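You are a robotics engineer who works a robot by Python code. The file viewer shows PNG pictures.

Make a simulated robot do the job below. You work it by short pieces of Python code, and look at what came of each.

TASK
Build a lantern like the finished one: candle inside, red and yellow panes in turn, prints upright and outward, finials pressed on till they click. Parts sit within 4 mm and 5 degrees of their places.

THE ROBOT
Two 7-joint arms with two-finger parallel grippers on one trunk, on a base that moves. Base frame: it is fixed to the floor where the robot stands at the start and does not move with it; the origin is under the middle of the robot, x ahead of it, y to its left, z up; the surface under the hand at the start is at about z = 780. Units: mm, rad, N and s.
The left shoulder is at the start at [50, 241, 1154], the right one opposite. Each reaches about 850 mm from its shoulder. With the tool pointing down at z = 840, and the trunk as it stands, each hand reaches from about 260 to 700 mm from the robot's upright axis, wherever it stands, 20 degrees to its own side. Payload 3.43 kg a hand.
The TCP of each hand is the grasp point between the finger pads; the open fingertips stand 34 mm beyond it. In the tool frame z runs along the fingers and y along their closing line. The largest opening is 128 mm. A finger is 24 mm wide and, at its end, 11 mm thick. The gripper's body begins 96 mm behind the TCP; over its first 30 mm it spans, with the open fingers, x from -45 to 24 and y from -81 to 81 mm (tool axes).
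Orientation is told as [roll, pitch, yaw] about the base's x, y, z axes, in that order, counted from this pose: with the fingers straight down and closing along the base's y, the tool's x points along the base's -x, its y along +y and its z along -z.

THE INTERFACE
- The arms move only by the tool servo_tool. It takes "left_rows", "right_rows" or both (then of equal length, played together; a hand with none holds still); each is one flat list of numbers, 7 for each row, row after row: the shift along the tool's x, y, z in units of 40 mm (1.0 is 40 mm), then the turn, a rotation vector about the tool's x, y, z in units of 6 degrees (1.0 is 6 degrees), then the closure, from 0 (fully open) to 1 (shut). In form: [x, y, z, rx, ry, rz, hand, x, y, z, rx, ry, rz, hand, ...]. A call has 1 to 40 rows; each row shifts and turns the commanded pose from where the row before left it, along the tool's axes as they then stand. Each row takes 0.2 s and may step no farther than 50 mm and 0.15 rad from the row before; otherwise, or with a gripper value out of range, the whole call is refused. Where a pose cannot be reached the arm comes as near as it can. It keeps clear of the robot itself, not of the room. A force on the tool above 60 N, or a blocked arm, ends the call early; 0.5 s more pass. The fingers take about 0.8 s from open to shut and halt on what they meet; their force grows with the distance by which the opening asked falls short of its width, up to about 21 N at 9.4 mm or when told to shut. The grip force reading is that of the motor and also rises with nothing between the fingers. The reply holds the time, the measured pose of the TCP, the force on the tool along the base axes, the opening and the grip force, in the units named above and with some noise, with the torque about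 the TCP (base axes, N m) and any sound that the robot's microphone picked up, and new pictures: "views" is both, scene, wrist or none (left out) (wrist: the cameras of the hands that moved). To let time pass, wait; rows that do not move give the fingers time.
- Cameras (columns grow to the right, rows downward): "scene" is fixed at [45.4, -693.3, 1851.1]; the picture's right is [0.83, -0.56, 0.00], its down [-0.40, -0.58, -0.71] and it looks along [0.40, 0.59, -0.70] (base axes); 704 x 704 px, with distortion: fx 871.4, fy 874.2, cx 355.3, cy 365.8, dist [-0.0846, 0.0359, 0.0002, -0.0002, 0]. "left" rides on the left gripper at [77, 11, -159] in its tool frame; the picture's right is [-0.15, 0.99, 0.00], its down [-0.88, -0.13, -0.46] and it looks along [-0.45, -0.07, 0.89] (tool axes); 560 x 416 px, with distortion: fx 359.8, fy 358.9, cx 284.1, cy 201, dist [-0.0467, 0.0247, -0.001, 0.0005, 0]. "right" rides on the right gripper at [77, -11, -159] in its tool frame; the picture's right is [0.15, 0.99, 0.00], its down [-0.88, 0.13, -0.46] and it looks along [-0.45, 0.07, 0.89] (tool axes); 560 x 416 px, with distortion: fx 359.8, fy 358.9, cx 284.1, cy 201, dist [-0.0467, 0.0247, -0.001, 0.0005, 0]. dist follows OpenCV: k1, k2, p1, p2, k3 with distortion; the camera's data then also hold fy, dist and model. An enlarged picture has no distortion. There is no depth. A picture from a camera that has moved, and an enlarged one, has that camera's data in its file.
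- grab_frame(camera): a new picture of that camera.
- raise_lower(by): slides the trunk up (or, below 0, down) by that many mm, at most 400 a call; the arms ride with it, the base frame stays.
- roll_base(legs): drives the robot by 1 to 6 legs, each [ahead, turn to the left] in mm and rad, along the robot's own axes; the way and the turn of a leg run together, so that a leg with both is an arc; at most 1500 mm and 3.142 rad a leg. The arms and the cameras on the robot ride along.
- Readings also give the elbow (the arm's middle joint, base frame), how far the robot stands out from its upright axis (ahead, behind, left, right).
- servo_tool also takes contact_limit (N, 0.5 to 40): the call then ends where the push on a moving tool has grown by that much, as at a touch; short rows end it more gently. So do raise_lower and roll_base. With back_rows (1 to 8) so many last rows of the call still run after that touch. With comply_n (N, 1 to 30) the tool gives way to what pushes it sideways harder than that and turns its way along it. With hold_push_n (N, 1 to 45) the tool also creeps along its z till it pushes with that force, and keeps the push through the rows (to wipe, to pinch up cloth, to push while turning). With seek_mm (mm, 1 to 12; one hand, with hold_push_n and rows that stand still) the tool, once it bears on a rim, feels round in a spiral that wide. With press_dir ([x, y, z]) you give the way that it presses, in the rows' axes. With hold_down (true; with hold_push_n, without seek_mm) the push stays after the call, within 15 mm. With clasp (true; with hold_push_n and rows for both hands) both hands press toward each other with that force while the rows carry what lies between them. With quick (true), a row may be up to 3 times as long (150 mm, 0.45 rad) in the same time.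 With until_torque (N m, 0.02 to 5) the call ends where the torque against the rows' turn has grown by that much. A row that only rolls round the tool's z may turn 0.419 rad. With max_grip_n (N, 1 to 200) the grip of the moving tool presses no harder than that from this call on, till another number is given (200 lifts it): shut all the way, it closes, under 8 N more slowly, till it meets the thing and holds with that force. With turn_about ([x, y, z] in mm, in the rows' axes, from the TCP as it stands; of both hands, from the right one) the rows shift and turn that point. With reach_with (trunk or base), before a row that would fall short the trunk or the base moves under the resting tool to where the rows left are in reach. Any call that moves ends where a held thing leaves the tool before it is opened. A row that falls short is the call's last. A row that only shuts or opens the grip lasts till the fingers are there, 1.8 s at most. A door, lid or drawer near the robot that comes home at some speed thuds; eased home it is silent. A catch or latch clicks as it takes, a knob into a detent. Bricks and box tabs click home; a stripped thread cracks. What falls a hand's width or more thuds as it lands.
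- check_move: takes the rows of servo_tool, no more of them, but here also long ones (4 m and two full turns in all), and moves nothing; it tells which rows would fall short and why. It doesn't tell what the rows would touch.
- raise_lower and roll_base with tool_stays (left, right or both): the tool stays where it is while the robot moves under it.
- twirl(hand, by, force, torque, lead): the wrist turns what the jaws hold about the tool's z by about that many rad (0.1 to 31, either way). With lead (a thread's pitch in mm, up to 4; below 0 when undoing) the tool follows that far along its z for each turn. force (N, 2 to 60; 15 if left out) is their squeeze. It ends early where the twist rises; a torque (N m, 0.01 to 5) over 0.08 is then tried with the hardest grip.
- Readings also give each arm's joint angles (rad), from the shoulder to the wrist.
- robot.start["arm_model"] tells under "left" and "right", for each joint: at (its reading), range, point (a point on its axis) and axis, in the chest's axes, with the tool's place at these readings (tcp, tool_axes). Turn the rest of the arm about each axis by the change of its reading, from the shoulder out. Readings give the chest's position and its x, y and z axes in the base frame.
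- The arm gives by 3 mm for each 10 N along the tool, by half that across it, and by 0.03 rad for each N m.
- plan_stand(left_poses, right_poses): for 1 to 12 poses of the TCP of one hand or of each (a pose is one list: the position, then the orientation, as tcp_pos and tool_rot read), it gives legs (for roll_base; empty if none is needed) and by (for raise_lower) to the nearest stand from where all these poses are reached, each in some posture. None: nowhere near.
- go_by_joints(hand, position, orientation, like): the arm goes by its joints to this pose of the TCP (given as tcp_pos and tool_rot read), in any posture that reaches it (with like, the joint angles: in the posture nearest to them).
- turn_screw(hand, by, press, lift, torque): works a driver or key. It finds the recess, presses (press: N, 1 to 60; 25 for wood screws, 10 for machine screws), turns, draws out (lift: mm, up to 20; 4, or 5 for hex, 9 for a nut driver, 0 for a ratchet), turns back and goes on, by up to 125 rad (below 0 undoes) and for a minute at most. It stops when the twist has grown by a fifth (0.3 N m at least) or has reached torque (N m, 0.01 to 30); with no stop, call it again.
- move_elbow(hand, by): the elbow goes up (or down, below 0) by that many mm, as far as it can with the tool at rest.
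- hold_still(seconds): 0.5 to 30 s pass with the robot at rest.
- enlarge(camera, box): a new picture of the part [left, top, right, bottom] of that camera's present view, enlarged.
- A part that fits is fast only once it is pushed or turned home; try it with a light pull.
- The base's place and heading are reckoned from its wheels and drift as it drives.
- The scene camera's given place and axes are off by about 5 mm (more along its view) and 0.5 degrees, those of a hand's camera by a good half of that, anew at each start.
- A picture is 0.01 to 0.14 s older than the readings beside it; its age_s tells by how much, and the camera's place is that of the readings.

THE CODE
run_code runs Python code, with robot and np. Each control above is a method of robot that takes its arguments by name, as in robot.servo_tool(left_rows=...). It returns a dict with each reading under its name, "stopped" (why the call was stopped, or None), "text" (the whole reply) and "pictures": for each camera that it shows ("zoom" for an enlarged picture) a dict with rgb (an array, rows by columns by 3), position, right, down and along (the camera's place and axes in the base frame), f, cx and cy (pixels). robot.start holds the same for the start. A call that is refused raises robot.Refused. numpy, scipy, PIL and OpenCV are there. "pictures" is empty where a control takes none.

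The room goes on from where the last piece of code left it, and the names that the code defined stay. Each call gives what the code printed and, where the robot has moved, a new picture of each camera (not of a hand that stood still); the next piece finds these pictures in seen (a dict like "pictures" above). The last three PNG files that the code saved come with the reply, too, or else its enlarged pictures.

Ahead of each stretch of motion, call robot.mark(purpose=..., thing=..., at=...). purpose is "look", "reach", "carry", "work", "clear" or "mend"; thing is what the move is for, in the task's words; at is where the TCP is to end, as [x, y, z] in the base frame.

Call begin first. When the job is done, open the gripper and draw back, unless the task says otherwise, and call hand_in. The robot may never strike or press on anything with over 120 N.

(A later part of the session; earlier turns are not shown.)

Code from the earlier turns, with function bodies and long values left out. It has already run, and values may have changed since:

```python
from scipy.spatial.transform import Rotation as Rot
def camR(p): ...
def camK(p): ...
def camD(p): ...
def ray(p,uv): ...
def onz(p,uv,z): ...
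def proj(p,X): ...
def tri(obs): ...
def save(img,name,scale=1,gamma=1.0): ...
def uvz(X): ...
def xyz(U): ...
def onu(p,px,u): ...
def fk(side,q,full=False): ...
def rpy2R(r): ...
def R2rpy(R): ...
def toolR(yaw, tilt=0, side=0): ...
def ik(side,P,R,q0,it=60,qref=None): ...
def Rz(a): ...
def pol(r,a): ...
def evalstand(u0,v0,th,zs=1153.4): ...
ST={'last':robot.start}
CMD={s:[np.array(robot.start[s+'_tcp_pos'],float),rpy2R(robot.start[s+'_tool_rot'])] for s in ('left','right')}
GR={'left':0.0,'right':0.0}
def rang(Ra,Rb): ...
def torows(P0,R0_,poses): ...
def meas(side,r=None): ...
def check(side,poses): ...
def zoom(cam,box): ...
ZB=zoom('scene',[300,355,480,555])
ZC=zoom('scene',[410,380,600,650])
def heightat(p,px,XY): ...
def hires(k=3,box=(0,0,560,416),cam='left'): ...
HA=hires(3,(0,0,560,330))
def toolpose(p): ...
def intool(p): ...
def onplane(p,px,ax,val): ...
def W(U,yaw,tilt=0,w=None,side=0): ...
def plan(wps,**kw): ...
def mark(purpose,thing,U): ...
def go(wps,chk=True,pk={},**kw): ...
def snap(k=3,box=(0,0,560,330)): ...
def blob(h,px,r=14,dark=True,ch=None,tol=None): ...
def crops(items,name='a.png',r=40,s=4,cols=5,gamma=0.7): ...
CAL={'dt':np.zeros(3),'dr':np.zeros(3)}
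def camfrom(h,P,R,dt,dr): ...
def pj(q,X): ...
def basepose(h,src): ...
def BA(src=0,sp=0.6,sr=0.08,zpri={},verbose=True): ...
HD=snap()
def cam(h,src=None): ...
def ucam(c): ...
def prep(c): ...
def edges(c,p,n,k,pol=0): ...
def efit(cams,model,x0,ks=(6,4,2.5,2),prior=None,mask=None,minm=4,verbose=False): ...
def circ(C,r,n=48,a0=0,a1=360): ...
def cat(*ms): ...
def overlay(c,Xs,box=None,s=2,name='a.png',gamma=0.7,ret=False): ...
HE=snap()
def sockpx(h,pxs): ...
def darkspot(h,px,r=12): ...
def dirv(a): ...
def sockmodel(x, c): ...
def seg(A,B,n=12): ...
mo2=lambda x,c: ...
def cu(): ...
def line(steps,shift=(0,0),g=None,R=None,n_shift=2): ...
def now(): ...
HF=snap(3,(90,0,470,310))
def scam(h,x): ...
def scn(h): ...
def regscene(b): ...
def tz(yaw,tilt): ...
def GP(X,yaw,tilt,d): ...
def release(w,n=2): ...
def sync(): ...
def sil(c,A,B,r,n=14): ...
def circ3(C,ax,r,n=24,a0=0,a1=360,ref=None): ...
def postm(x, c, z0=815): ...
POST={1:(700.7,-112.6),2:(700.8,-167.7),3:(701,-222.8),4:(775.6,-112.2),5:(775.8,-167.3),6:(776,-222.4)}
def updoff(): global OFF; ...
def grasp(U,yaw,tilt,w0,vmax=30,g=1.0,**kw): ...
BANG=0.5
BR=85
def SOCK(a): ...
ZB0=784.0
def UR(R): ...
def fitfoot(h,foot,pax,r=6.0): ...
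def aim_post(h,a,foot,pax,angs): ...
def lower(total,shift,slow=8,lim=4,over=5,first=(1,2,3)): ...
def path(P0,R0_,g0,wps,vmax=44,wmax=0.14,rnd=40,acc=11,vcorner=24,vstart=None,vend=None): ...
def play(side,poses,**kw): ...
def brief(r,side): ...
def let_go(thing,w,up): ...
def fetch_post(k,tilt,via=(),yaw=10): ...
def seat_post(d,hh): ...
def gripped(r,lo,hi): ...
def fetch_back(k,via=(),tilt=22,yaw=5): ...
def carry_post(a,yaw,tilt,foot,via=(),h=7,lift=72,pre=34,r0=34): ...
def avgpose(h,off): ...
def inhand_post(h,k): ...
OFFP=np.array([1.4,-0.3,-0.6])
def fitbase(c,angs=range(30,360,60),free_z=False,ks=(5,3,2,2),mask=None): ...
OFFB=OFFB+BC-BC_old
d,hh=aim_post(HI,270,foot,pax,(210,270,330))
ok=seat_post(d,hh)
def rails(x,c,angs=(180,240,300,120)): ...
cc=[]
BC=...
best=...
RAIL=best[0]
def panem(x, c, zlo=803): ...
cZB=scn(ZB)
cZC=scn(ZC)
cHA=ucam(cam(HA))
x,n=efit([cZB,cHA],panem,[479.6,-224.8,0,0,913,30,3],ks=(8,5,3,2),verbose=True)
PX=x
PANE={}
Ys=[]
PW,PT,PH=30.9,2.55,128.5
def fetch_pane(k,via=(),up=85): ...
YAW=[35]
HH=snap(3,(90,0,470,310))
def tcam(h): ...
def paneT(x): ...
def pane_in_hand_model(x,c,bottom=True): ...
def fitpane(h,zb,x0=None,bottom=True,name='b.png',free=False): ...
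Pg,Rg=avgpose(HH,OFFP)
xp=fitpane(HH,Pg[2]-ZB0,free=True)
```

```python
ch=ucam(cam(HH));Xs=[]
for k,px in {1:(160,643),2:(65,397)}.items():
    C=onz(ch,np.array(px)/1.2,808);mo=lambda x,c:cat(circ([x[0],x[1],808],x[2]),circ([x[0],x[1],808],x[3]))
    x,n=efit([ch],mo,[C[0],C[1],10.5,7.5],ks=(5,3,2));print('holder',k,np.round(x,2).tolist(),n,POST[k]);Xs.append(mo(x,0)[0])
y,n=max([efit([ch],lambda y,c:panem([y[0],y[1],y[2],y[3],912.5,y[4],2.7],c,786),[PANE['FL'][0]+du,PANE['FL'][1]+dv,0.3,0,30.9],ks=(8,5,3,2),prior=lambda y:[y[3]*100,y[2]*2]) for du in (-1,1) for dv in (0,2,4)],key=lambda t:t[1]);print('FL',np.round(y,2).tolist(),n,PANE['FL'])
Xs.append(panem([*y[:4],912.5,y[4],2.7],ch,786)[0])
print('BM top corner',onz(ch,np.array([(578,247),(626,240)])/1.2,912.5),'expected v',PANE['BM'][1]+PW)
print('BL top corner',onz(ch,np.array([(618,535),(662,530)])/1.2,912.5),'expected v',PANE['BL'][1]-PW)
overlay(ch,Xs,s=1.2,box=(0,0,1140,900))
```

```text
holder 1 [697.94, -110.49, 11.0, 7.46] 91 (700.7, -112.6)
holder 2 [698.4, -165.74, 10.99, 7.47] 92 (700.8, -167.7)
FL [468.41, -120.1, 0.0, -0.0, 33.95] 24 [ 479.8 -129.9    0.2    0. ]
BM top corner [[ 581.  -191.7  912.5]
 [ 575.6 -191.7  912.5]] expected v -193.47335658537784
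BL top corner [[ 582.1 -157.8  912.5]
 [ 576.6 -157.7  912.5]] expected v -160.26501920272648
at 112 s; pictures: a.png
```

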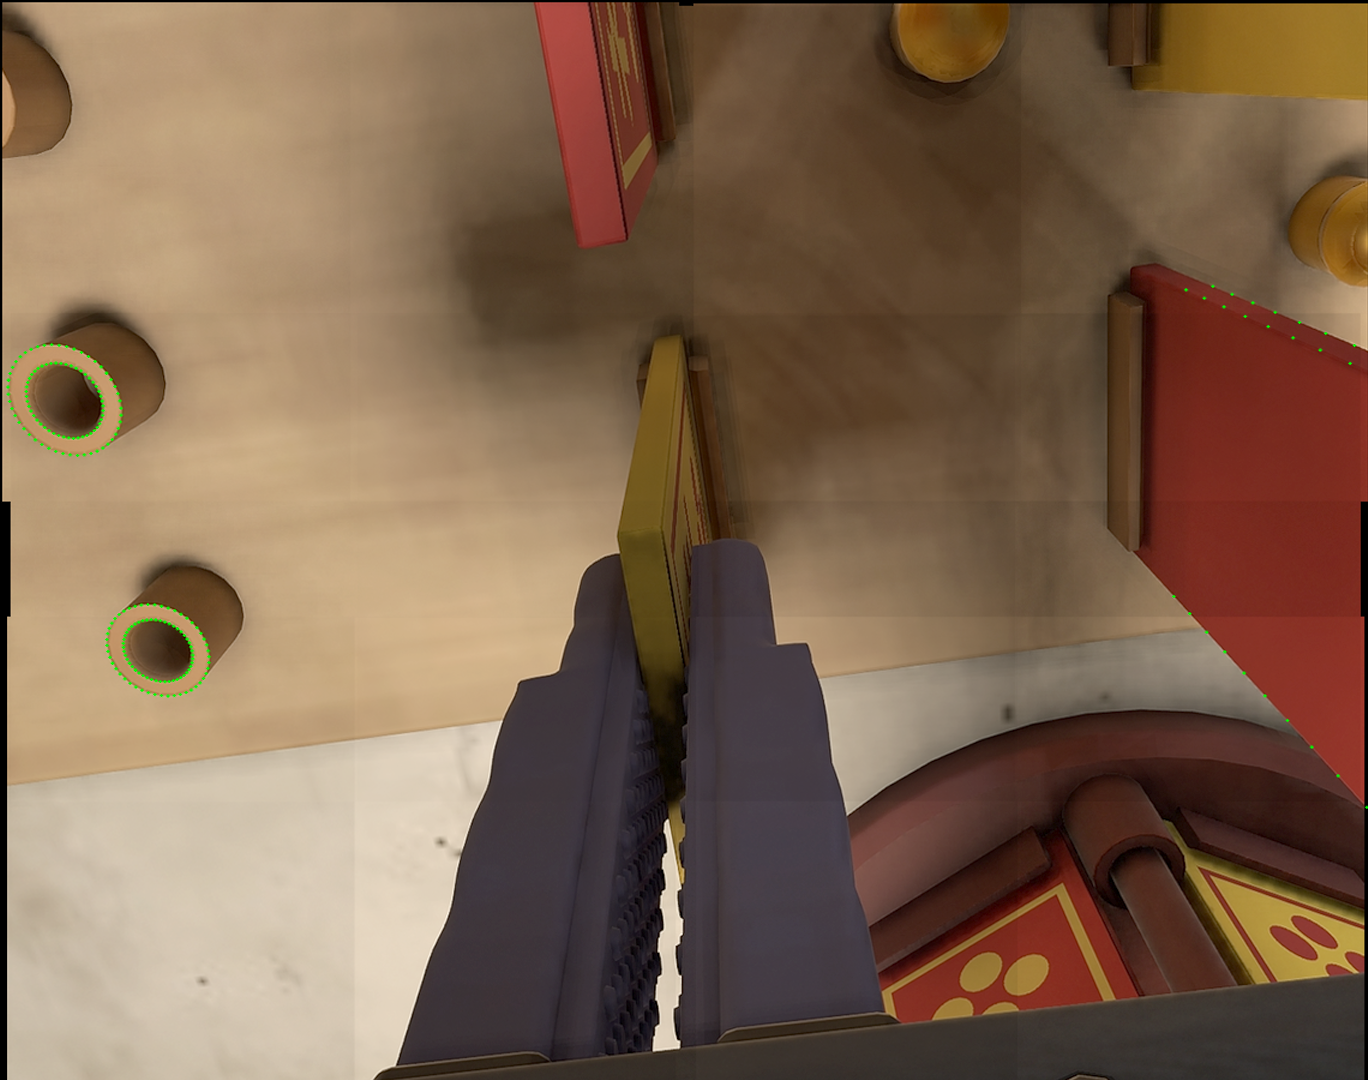

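```python
PT=2.72;PW=30.8
def SLOT(a,B=None,an=None):
    B=BC if B is None else B;an=BANG if an is None else an
    return B+73.6*dirv(a+an)
def carry_pane(a,xp,via,h=6,lift=48):
    yaw=(a-90)%360+BANG;Rt=toolR(yaw);T=SLOT(a)+[0,0,h]-Rt@np.array(xp[:3])-OFFB;U=cu();y0=YAW[0];top=np.array([T[0],T[1],1108.])
    mark('carry','pane',T);pts=[U+[0,0,lift]]+[np.array(v,float) for v in via]+[top]
    # cut the way into short pieces so that the turn may exceed half a turn
    cs_=np.r_[0,np.cumsum([np.linalg.norm(pts[i+1]-pts[i])*(0.5 if i==0 else 1) for i in range(len(pts)-1)])]
    wps=[(xyz(pts[0]),CMD['left'][1],1.0)];rnd=[24]
    for i in range(1,len(pts)):
        ya,yb=[y0+(yaw-y0)*cs_[j]/cs_[-1] for j in (i-1,i)]
        if abs(yb-ya)>170: wps.append(W((pts[i-1]+pts[i])/2,(ya+yb)/2));rnd.append(1)
        wps.append(W(pts[i],yb));rnd.append(60 if i<len(pts)-1 else 28)
    wps.append(W(T,yaw));pp=plan(wps,rnd=rnd,vstart=(12,18),vend=(24,140),vcorner=20);t=check('left',pp)
    if 'every row is in reach' not in t: print('NOT MOVED',t);return None
    print('rows',len(pp));YAW[0]=yaw;return play('left',pp)
def basemodel(x,c,socks,slots):
    B=np.array([x[0],x[1],x[3]]);ms=[circ(B+BR*dirv(a+x[2]),r,36) for a in socks for r in (10.35,7.15)]
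    for a in slots:
        n_,t_=dirv(a+x[2]),dirv(a+x[2]+90);O=B+[0,0,-12.4]
        for r_ in (66.25,68.6,78.65,81.0): ms.append(seg(O+r_*n_-24*t_,O+r_*n_+24*t_,10))
    return cat(*ms)
def aim_pane(h,a,xp,slots,R_=2.0,name='a.png'):
    c=ucam(cam(h));socks=range(30,360,60);best=None
    for du in (0,-R_,R_):
        for dv in (0,-R_,R_):
            x,n=efit([c],lambda x,c:basemodel(x,c,socks,slots),[BC[0]+du,BC[1]+dv,BANG,BC[2]],ks=(5,3,2,2),prior=lambda x:[(x[2]-BANG)*3,(x[3]-BC[2])*1])
            if best is None or n>best[1]: best=(x,n)
    xb,n=best;P,R=toolpose(h);P=uvz(P);R=UR(R);B,Q=paneT(xp);F=P+R@B;S=SLOT(a,xb[[0,1,3]],xb[2]);d=(S-F)[:2];Rw=R@Q
    n_,t_=dirv(a+xb[2]),dirv(a+xb[2]+90)
    print('base',np.round(xb,2).tolist(),n,'| shift',np.round(d,2).tolist(),'out %.2f along %.2f'%(d@n_[:2],d@t_[:2]),'h %.1f'%(F[2]-S[2]),'| pane lean out %.2f along %.2f, yaw err %.2f'%(np.degrees(-Rw[:,2]@n_),np.degrees(-Rw[:,2]@t_),np.degrees(Rw[:,1]@t_)))
    Xp=P+pane_in_hand_model(xp,None)[0]@R.T;p=pj(c,S)
    overlay(c,[basemodel(xb,c,socks,slots)[0],Xp],box=(p[0]-330,p[1]-280,p[0]+330,p[1]+300),s=2,name=name,gamma=0.6);return d,F[2]-S[2],xb
r=carry_pane(120,xp,via=[(640,-40,1085)])
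HI=snap(3,(90,0,470,310));d,hh,xb=aim_pane(HI,120,xp,(0,60,120,180,240,300))
```

```text
NOT MOVED left hand would fall short: row 13, 14, 15, 16, 17, 18, 19, 20, 21 (row 13: joint 1, 6 at its end (1 is at the shoulder); short by 9.0 mm and 0.017 rad; another posture of the arm reaches the last pose; with reach_with the robot looks for a place from which the rows are in reach)
tool by camera [ 578.7 -129.5  905.4]  minus reading [ 0.3 -0.4 -0.4] [0.02, 0.02, 0.02]  minus cmd [ 0.9 -0.4 -0.2]
base [627.3, 279.4, 0.5, 821.3] 0 | shift [12.03, 469.52] out 398.45 along -248.66 h -37.2 | pane lean out -0.33 along -0.47, yaw err 49.70
at 112 s; pictures: scene, a.png
```

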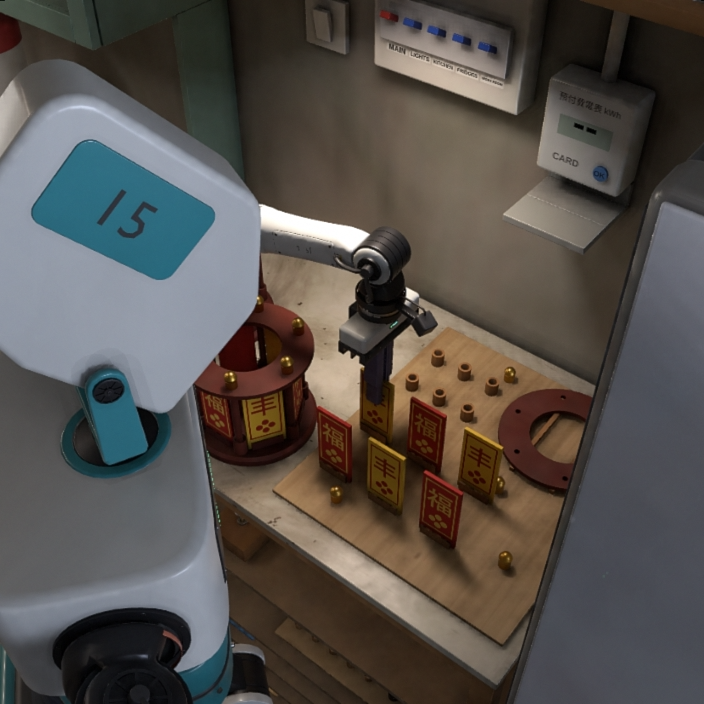

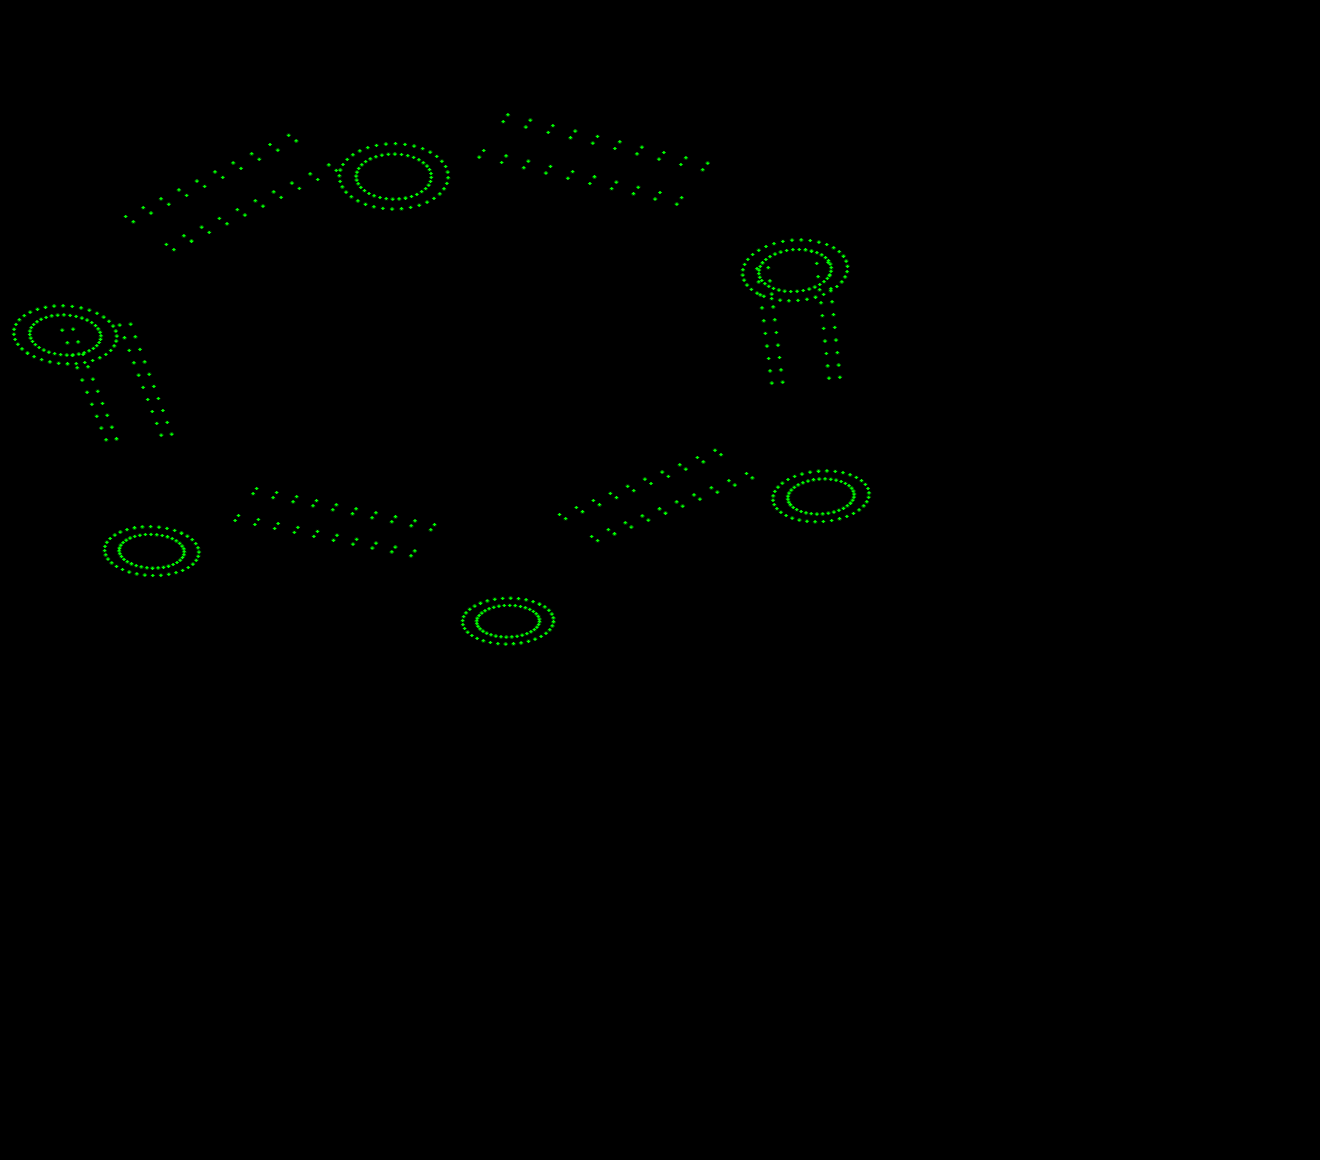

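```python
print(ST['last']['trunk travel left (down, up)'],ST['last']['chest position'])
mark('carry','pane',cu()+[0,0,70])
r=robot.raise_lower(by=70);ST['last']=r
for s in ('left','right'): CMD[s][0]=CMD[s][0]+[0,0,70]
brief(r,'left');print(r['trunk travel left (down, up)'],r['chest position'])
r=carry_pane(120,xp,via=[(640,-30,1088)],lift=12)
if r:
    HI=snap(3,(90,0,470,310));d,hh,xb=aim_pane(HI,120,xp,(0,60,120,180,240,300))
```

```text
[-321.0, 81.0] [94.7, -114.9, 1149.9]
t=113.0 stop:  | uvz [ 579.9 -129.3  974.1] err [ 2.  -0.3 -1.5] rot [-0.17, 0.17, 0.14] | F [-0.6 -0.1 -0.8] w 5.3 gf 21.2 | q [1.2, 1.14, -1.14, 1.97, -1.67, 1.71, -0.13] elbow [ 518.   165.1 1171. ]
[-391.0, 11.0] [94.7, -112.8, 1216.4]
rows 25
t=118.4 stop:  | uvz [588.9 341.1 948.2] err [ 2.4 -0.6 -1.1] rot [-0.22, 0.27, 0.07] | F [ 1.  -0.8  0.1] w 5.3 gf 20.6 | q [1.32, 2.12, -1.61, 1.52, -1.42, 1.33, -2.58] elbow [ 293.6  332.1 1251.8]
tool by camera [588.5 341.2 949.2]  minus reading [-0.4  0.1  1. ] [-0.05, -0.04, 0.02]  minus cmd [ 2.  -0.5 -0.1]
base [627.1, 279.44, 0.44, 822.28] 370 | shift [-0.35, 0.97] out 1.01 along -0.19 h 5.6 | pane lean out -0.09 along -0.41, yaw err 0.17
at 118 s; pictures: scene, right, left, a.png
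```

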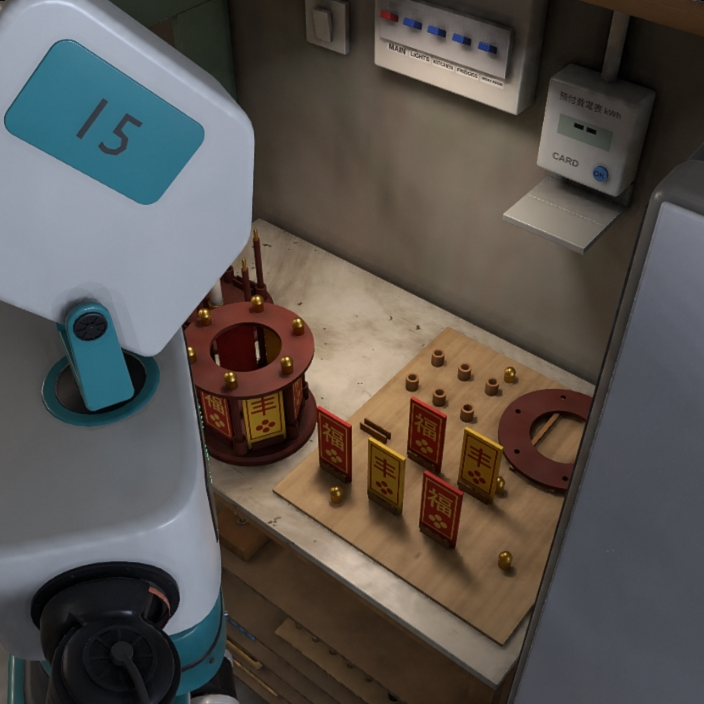

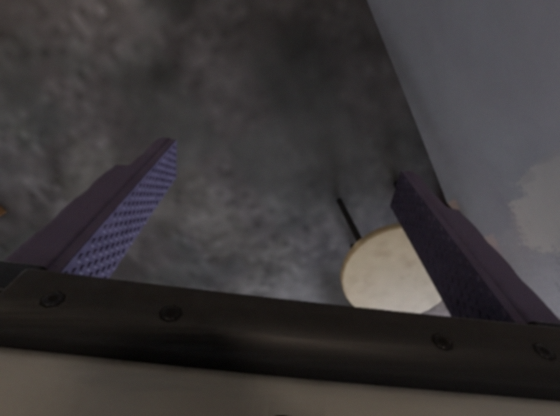

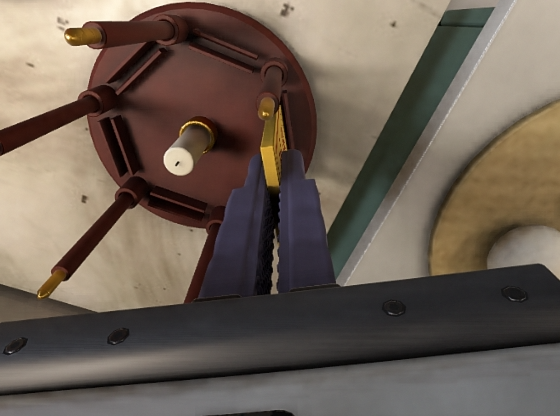

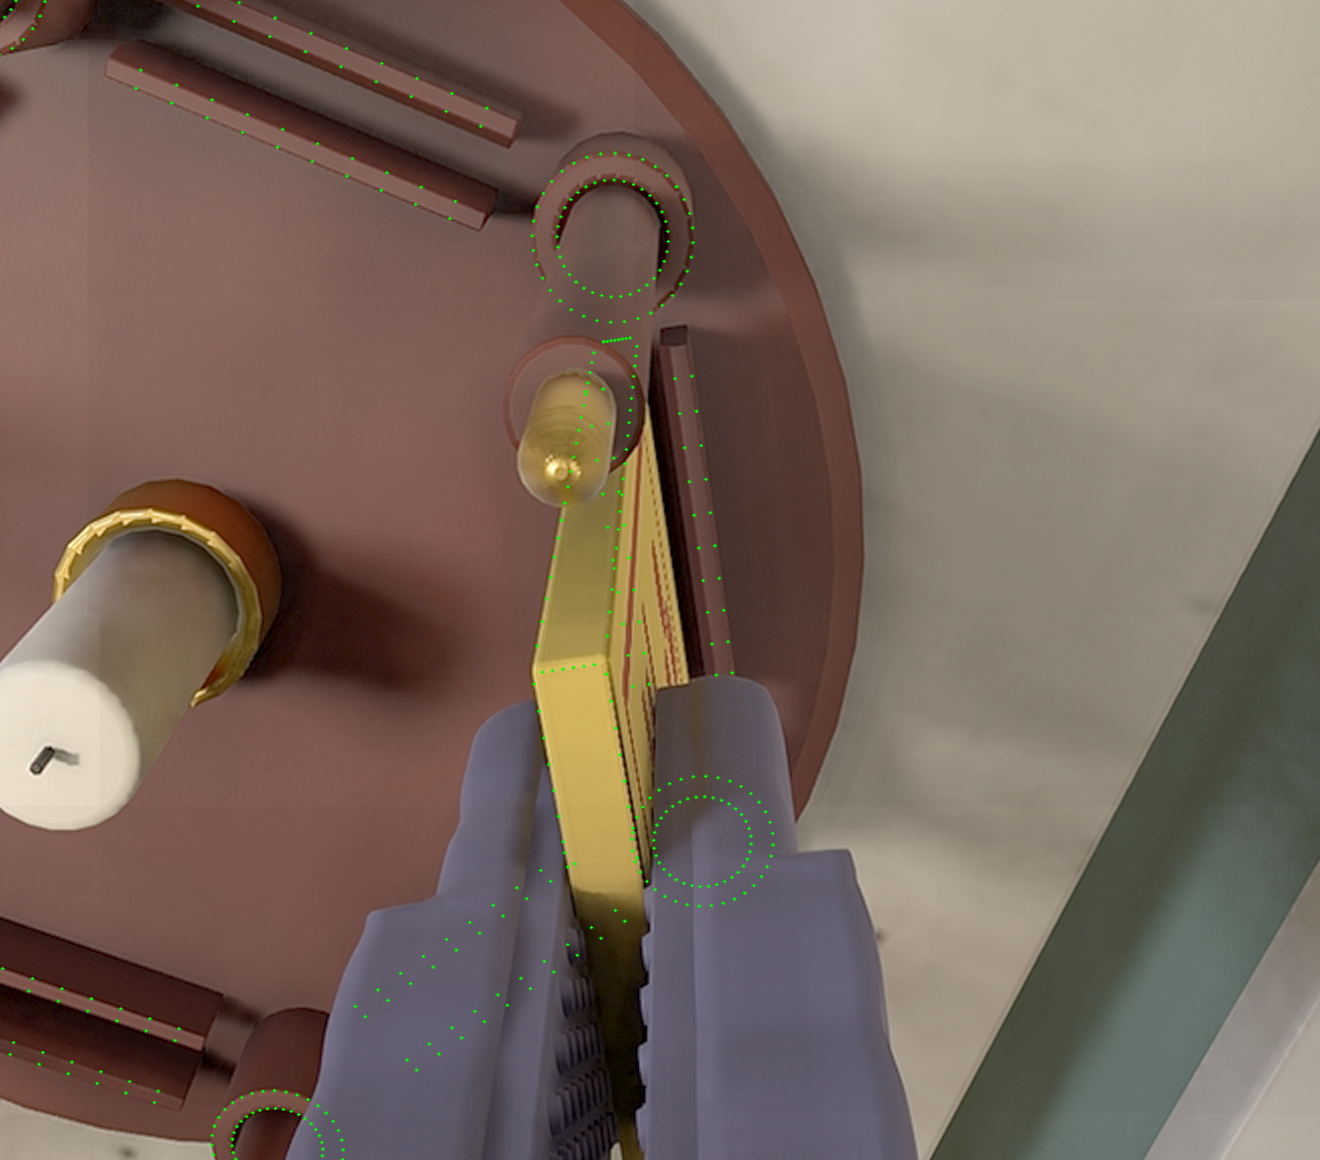

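```python
def seat_pane(d,hh):
    exp=hh+29.6;mark('carry','pane',cu()+[d[0],d[1],-exp]);r,dz=lower(exp,d,lim=3.5)
    return bool(r['stopped']) and abs(dz-exp)<3
ok=seat_pane(d,hh);print(ok)
HJ=snap(3,(150,0,380,240));_=aim_pane(HJ,120,xp,(0,60,120,180,240,300))
```

```text
t=121.7 stop: stopped in row 14 (left hand): the force on the tool changed by as much as was asked; the commanded pose now l | uvz [586.5 343.4 913.9] err [0.4 0.7 0. ] rot [-0.22, 0.27, 0.07] | F [-0.4 -0.4  1.2] w 5.3 gf 21.0 | q [1.32, 2.09, -1.72, 1.51, -1.41, 1.23, -2.58] elbow [ 304.7  327.9 1249.6]
went down 35.9 of expected 35.2 [587.2 341.6 913.3]
True
tool by camera [587.2 341.6 913.3]  minus reading [ 0.7 -1.7 -0.6] [-0.12, -0.02, 0.04]  minus cmd [ 1.1 -1.1 -0.6]
base [626.64, 278.54, 0.58, 821.46] 158 | shift [0.34, -0.26] out -0.40 along -0.16 h -29.5 | pane lean out -0.04 along -0.46, yaw err 0.06
at 122 s; pictures: scene, left, a.png
```

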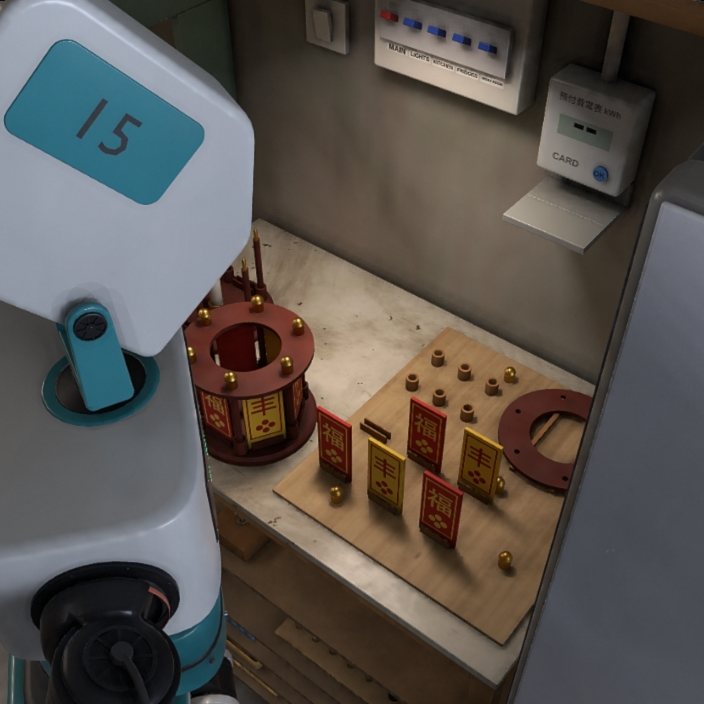

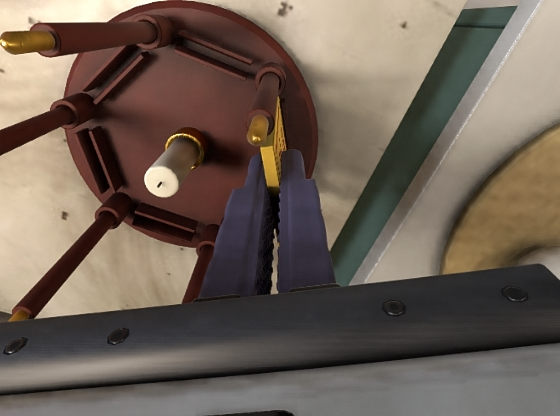

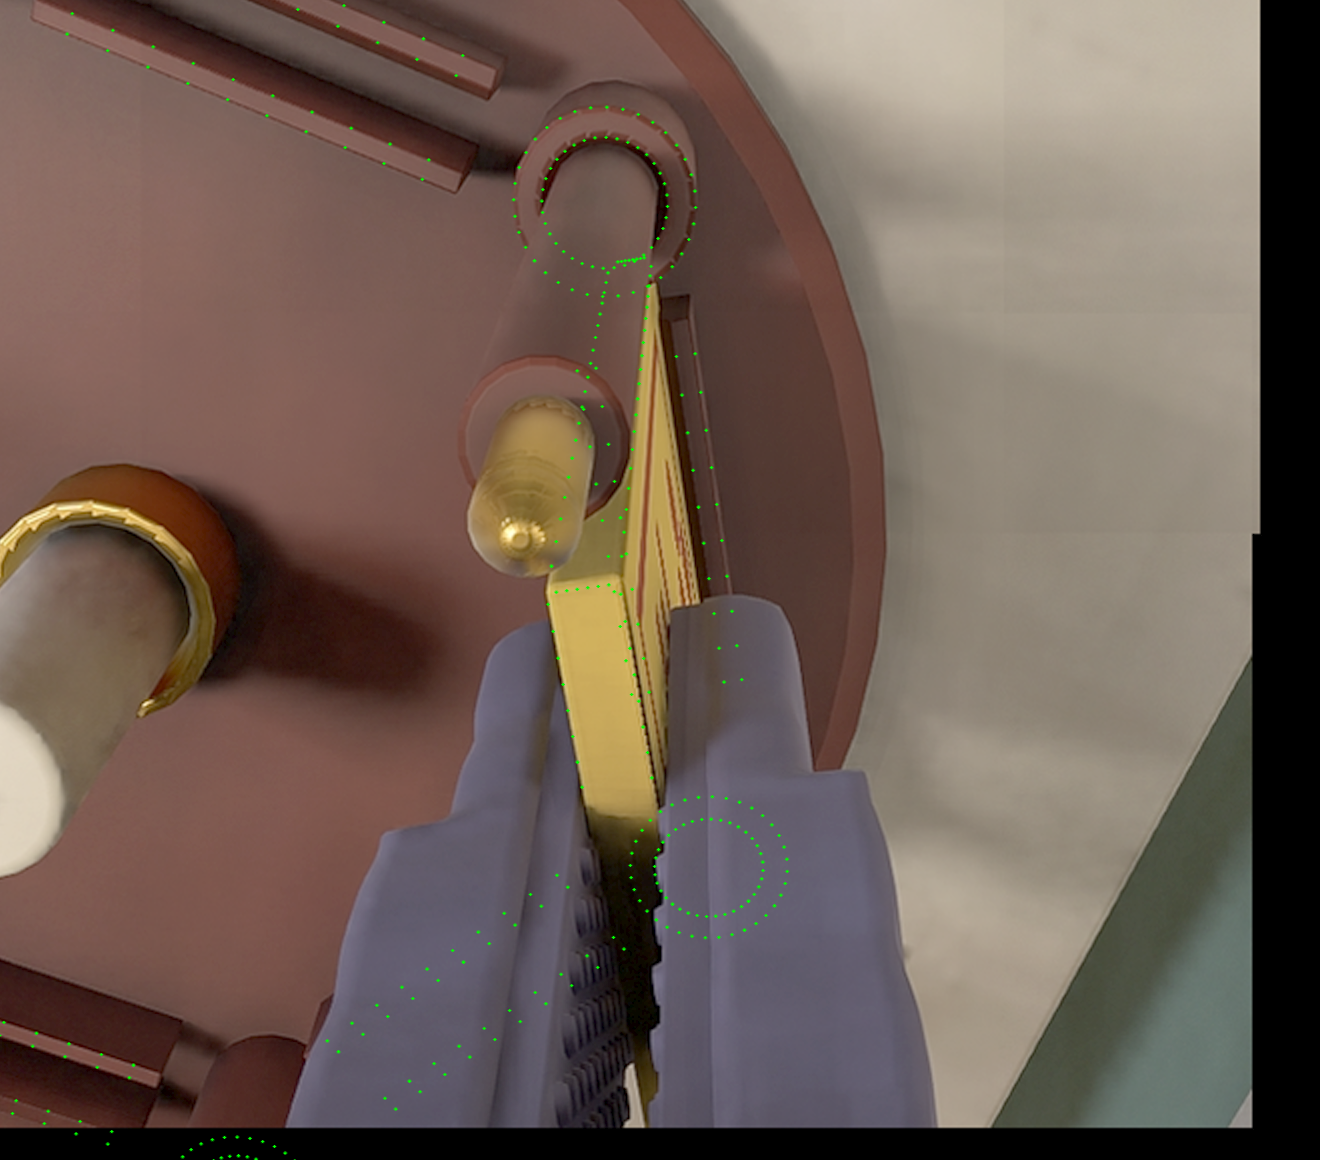

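```python
def lean_after(xp,name='c.png'):
    h=snap(3,(190,60,370,200));c=tcam(h);B,Q=paneT(xp)
    def mo(x,c):
        Q2=Rot.from_rotvec(np.radians([x[0],x[1],x[2]])).as_matrix()@Q;at=lambda a,b,hh:B+Q2@np.array([a,b*PT,-hh])
        return cat(*([seg(at(PW,b,PH),at(-PW,b,PH),16) for b in (-1,1)]+[seg(at(PW,-0.8,PH),at(PW,0.8,PH),6)]))
    x,n=max([efit([c],mo,[a,0,0],ks=(6,3,2),minm=2.5,prior=lambda x:[x[2]]) for a in (0,-1,1,-2,2,-3,3,-4.5,4.5)],key=lambda t:t[1])
    print('lean after release (deg)',np.round(x,2).tolist(),n);overlay(c,[mo(x,c)[0]],s=2,name=name,box=(0,0,h['rgb'].shape[1],h['rgb'].shape[0]));return abs(x[0])<2.5
let_go('pane',28,85)
if lean_after(xp):
    OFFP=np.array([1.4,-1.5,-0.6])
    r=fetch_pane('BM',via=[(630,30,1015)])
    if gripped(r,4,7):
        HH=snap(3,(190,60,370,200));Pg,Rg=avgpose(HH,OFFP);xp=fitpane(HH,Pg[2]-ZB0)
```

```text
t=122.5 stop:  | uvz [586.5 343.4 913.9] err [0.4 0.7 0. ] rot [-0.22, 0.27, 0.07] | F [-0.2 -0.2  0.1] w 28.5 gf 0.0 | q [1.32, 2.09, -1.71, 1.51, -1.41, 1.23, -2.58] elbow [ 304.7  327.9 1249.6]
tool by camera [587.1 341.7 913.3]  minus reading [ 0.6 -1.7 -0.6] [-0.11, -0.02, 0.05]  minus cmd [ 1.  -1.  -0.6]
lean after release (deg) [-0.93, -0.67, 0.12] 17
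rows 25
t=128.4 stop:  | uvz [ 579.4 -223.8  905.2] err [ 0.8 -0.9 -0.4] rot [-0.06, 0.34, 0.09] | F [-1.5 -0.4  0.1] w 5.6 gf 21.2 | q [1.18, 0.83, -1.28, 1.73, -1.82, 1.6, -0.07] elbow [ 540.8   76.  1136.4]
tool by camera [ 581.5 -224.3  905.7]  minus reading [ 2.  -0.5  0.5] [0.01, -0.03, -0.05]  minus cmd [ 2.8 -1.4  0.1]
pane in hand [-2.01, 0.01, 121.21, -0.21, -0.23, 0.33, 2.9] 68 of 70
at 128 s; pictures: scene, left, c.png, b.png
```

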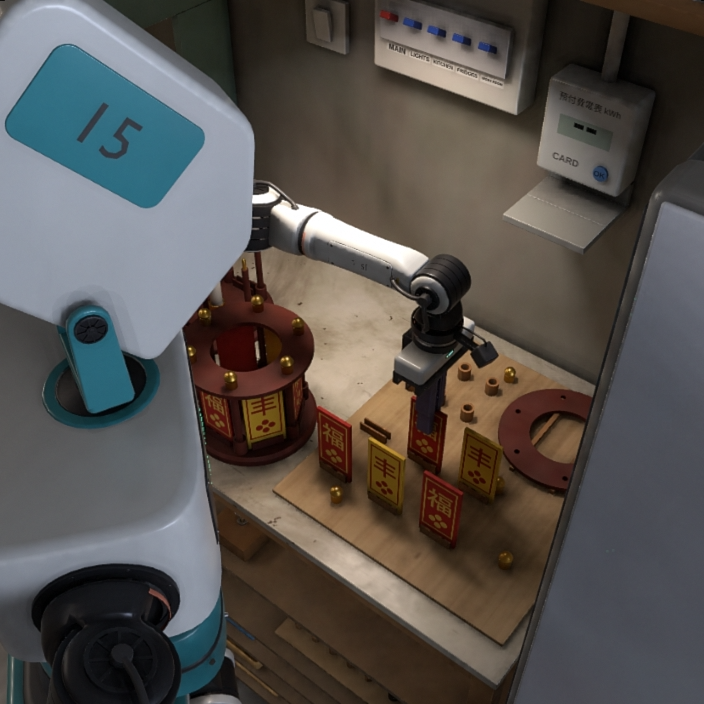

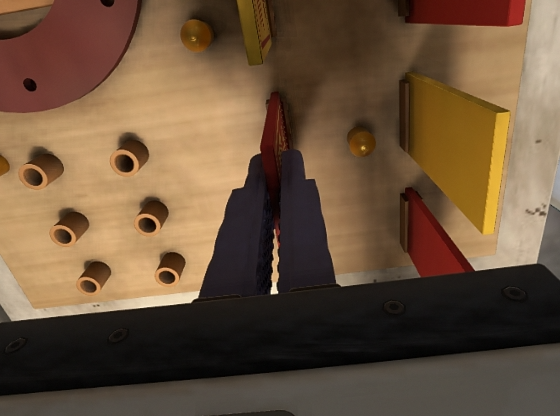

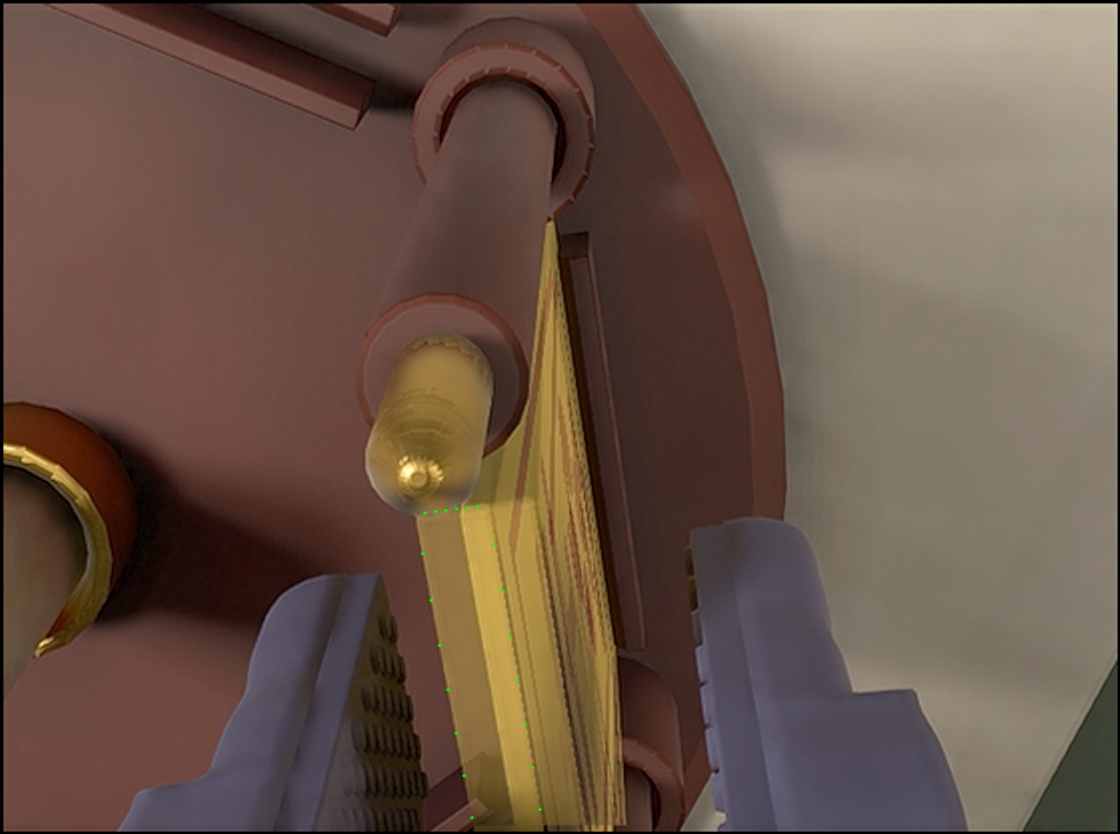

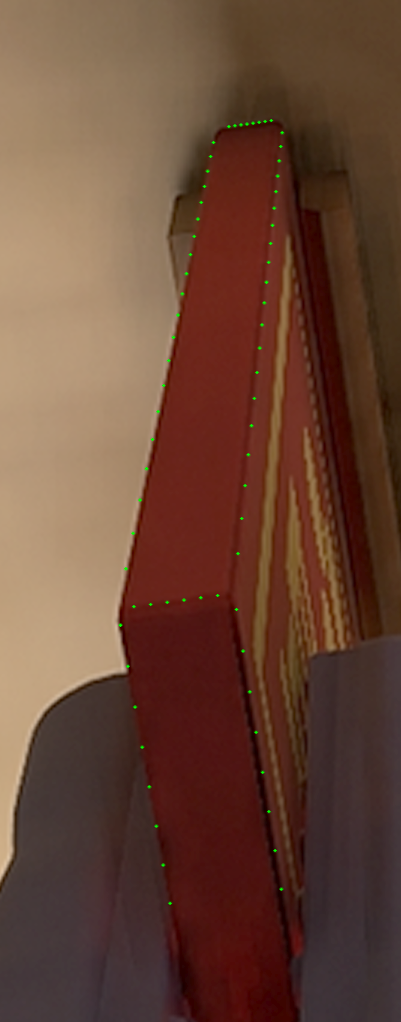

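```python
print('finials seen',onz(ucam(cam(dict(seen['left'],meas=HH['meas']))) if False else ucam(seen['left']),[(197,35),(361,143)],806))
OFFB=np.array([1.6,-0.9,-1.0])
r=carry_pane(180,xp,via=[(640,-70,1075)])
if r:
    HI=snap(3,(90,0,470,310));d,hh,xb=aim_pane(HI,180,xp,(0,60,180,240,300));save(HI['rgb'],'b.png',1.1,0.6)
```

```text
finials seen [[ 628.  -300.3  806. ]
 [ 524.9 -210.6  806. ]]
rows 27
t=134.3 stop:  | uvz [554.2 275.7 949.2] err [ 2.1 -1.9 -0.3] rot [-0.06, 0.23, 0.29] | F [ 0.9  0.  -0.6] w 5.4 gf 21.4 | q [1.32, 2.21, -1.59, 1.85, -1.48, 1.32, -1.29] elbow [ 265.9  336.  1258. ]
tool by camera [554.2 275.1 948.8]  minus reading [ 0.  -0.6 -0.4] [-0.06, -0.05, 0.02]  minus cmd [ 2.1 -2.6 -0.7]
base [626.6, 278.31, 0.49, 821.11] 380 | shift [-0.81, 0.84] out 0.80 along -0.85 h 6.5 | pane lean out -0.39 along 0.12, yaw err -0.02
at 134 s; pictures: scene, left, a.png, b.png
```

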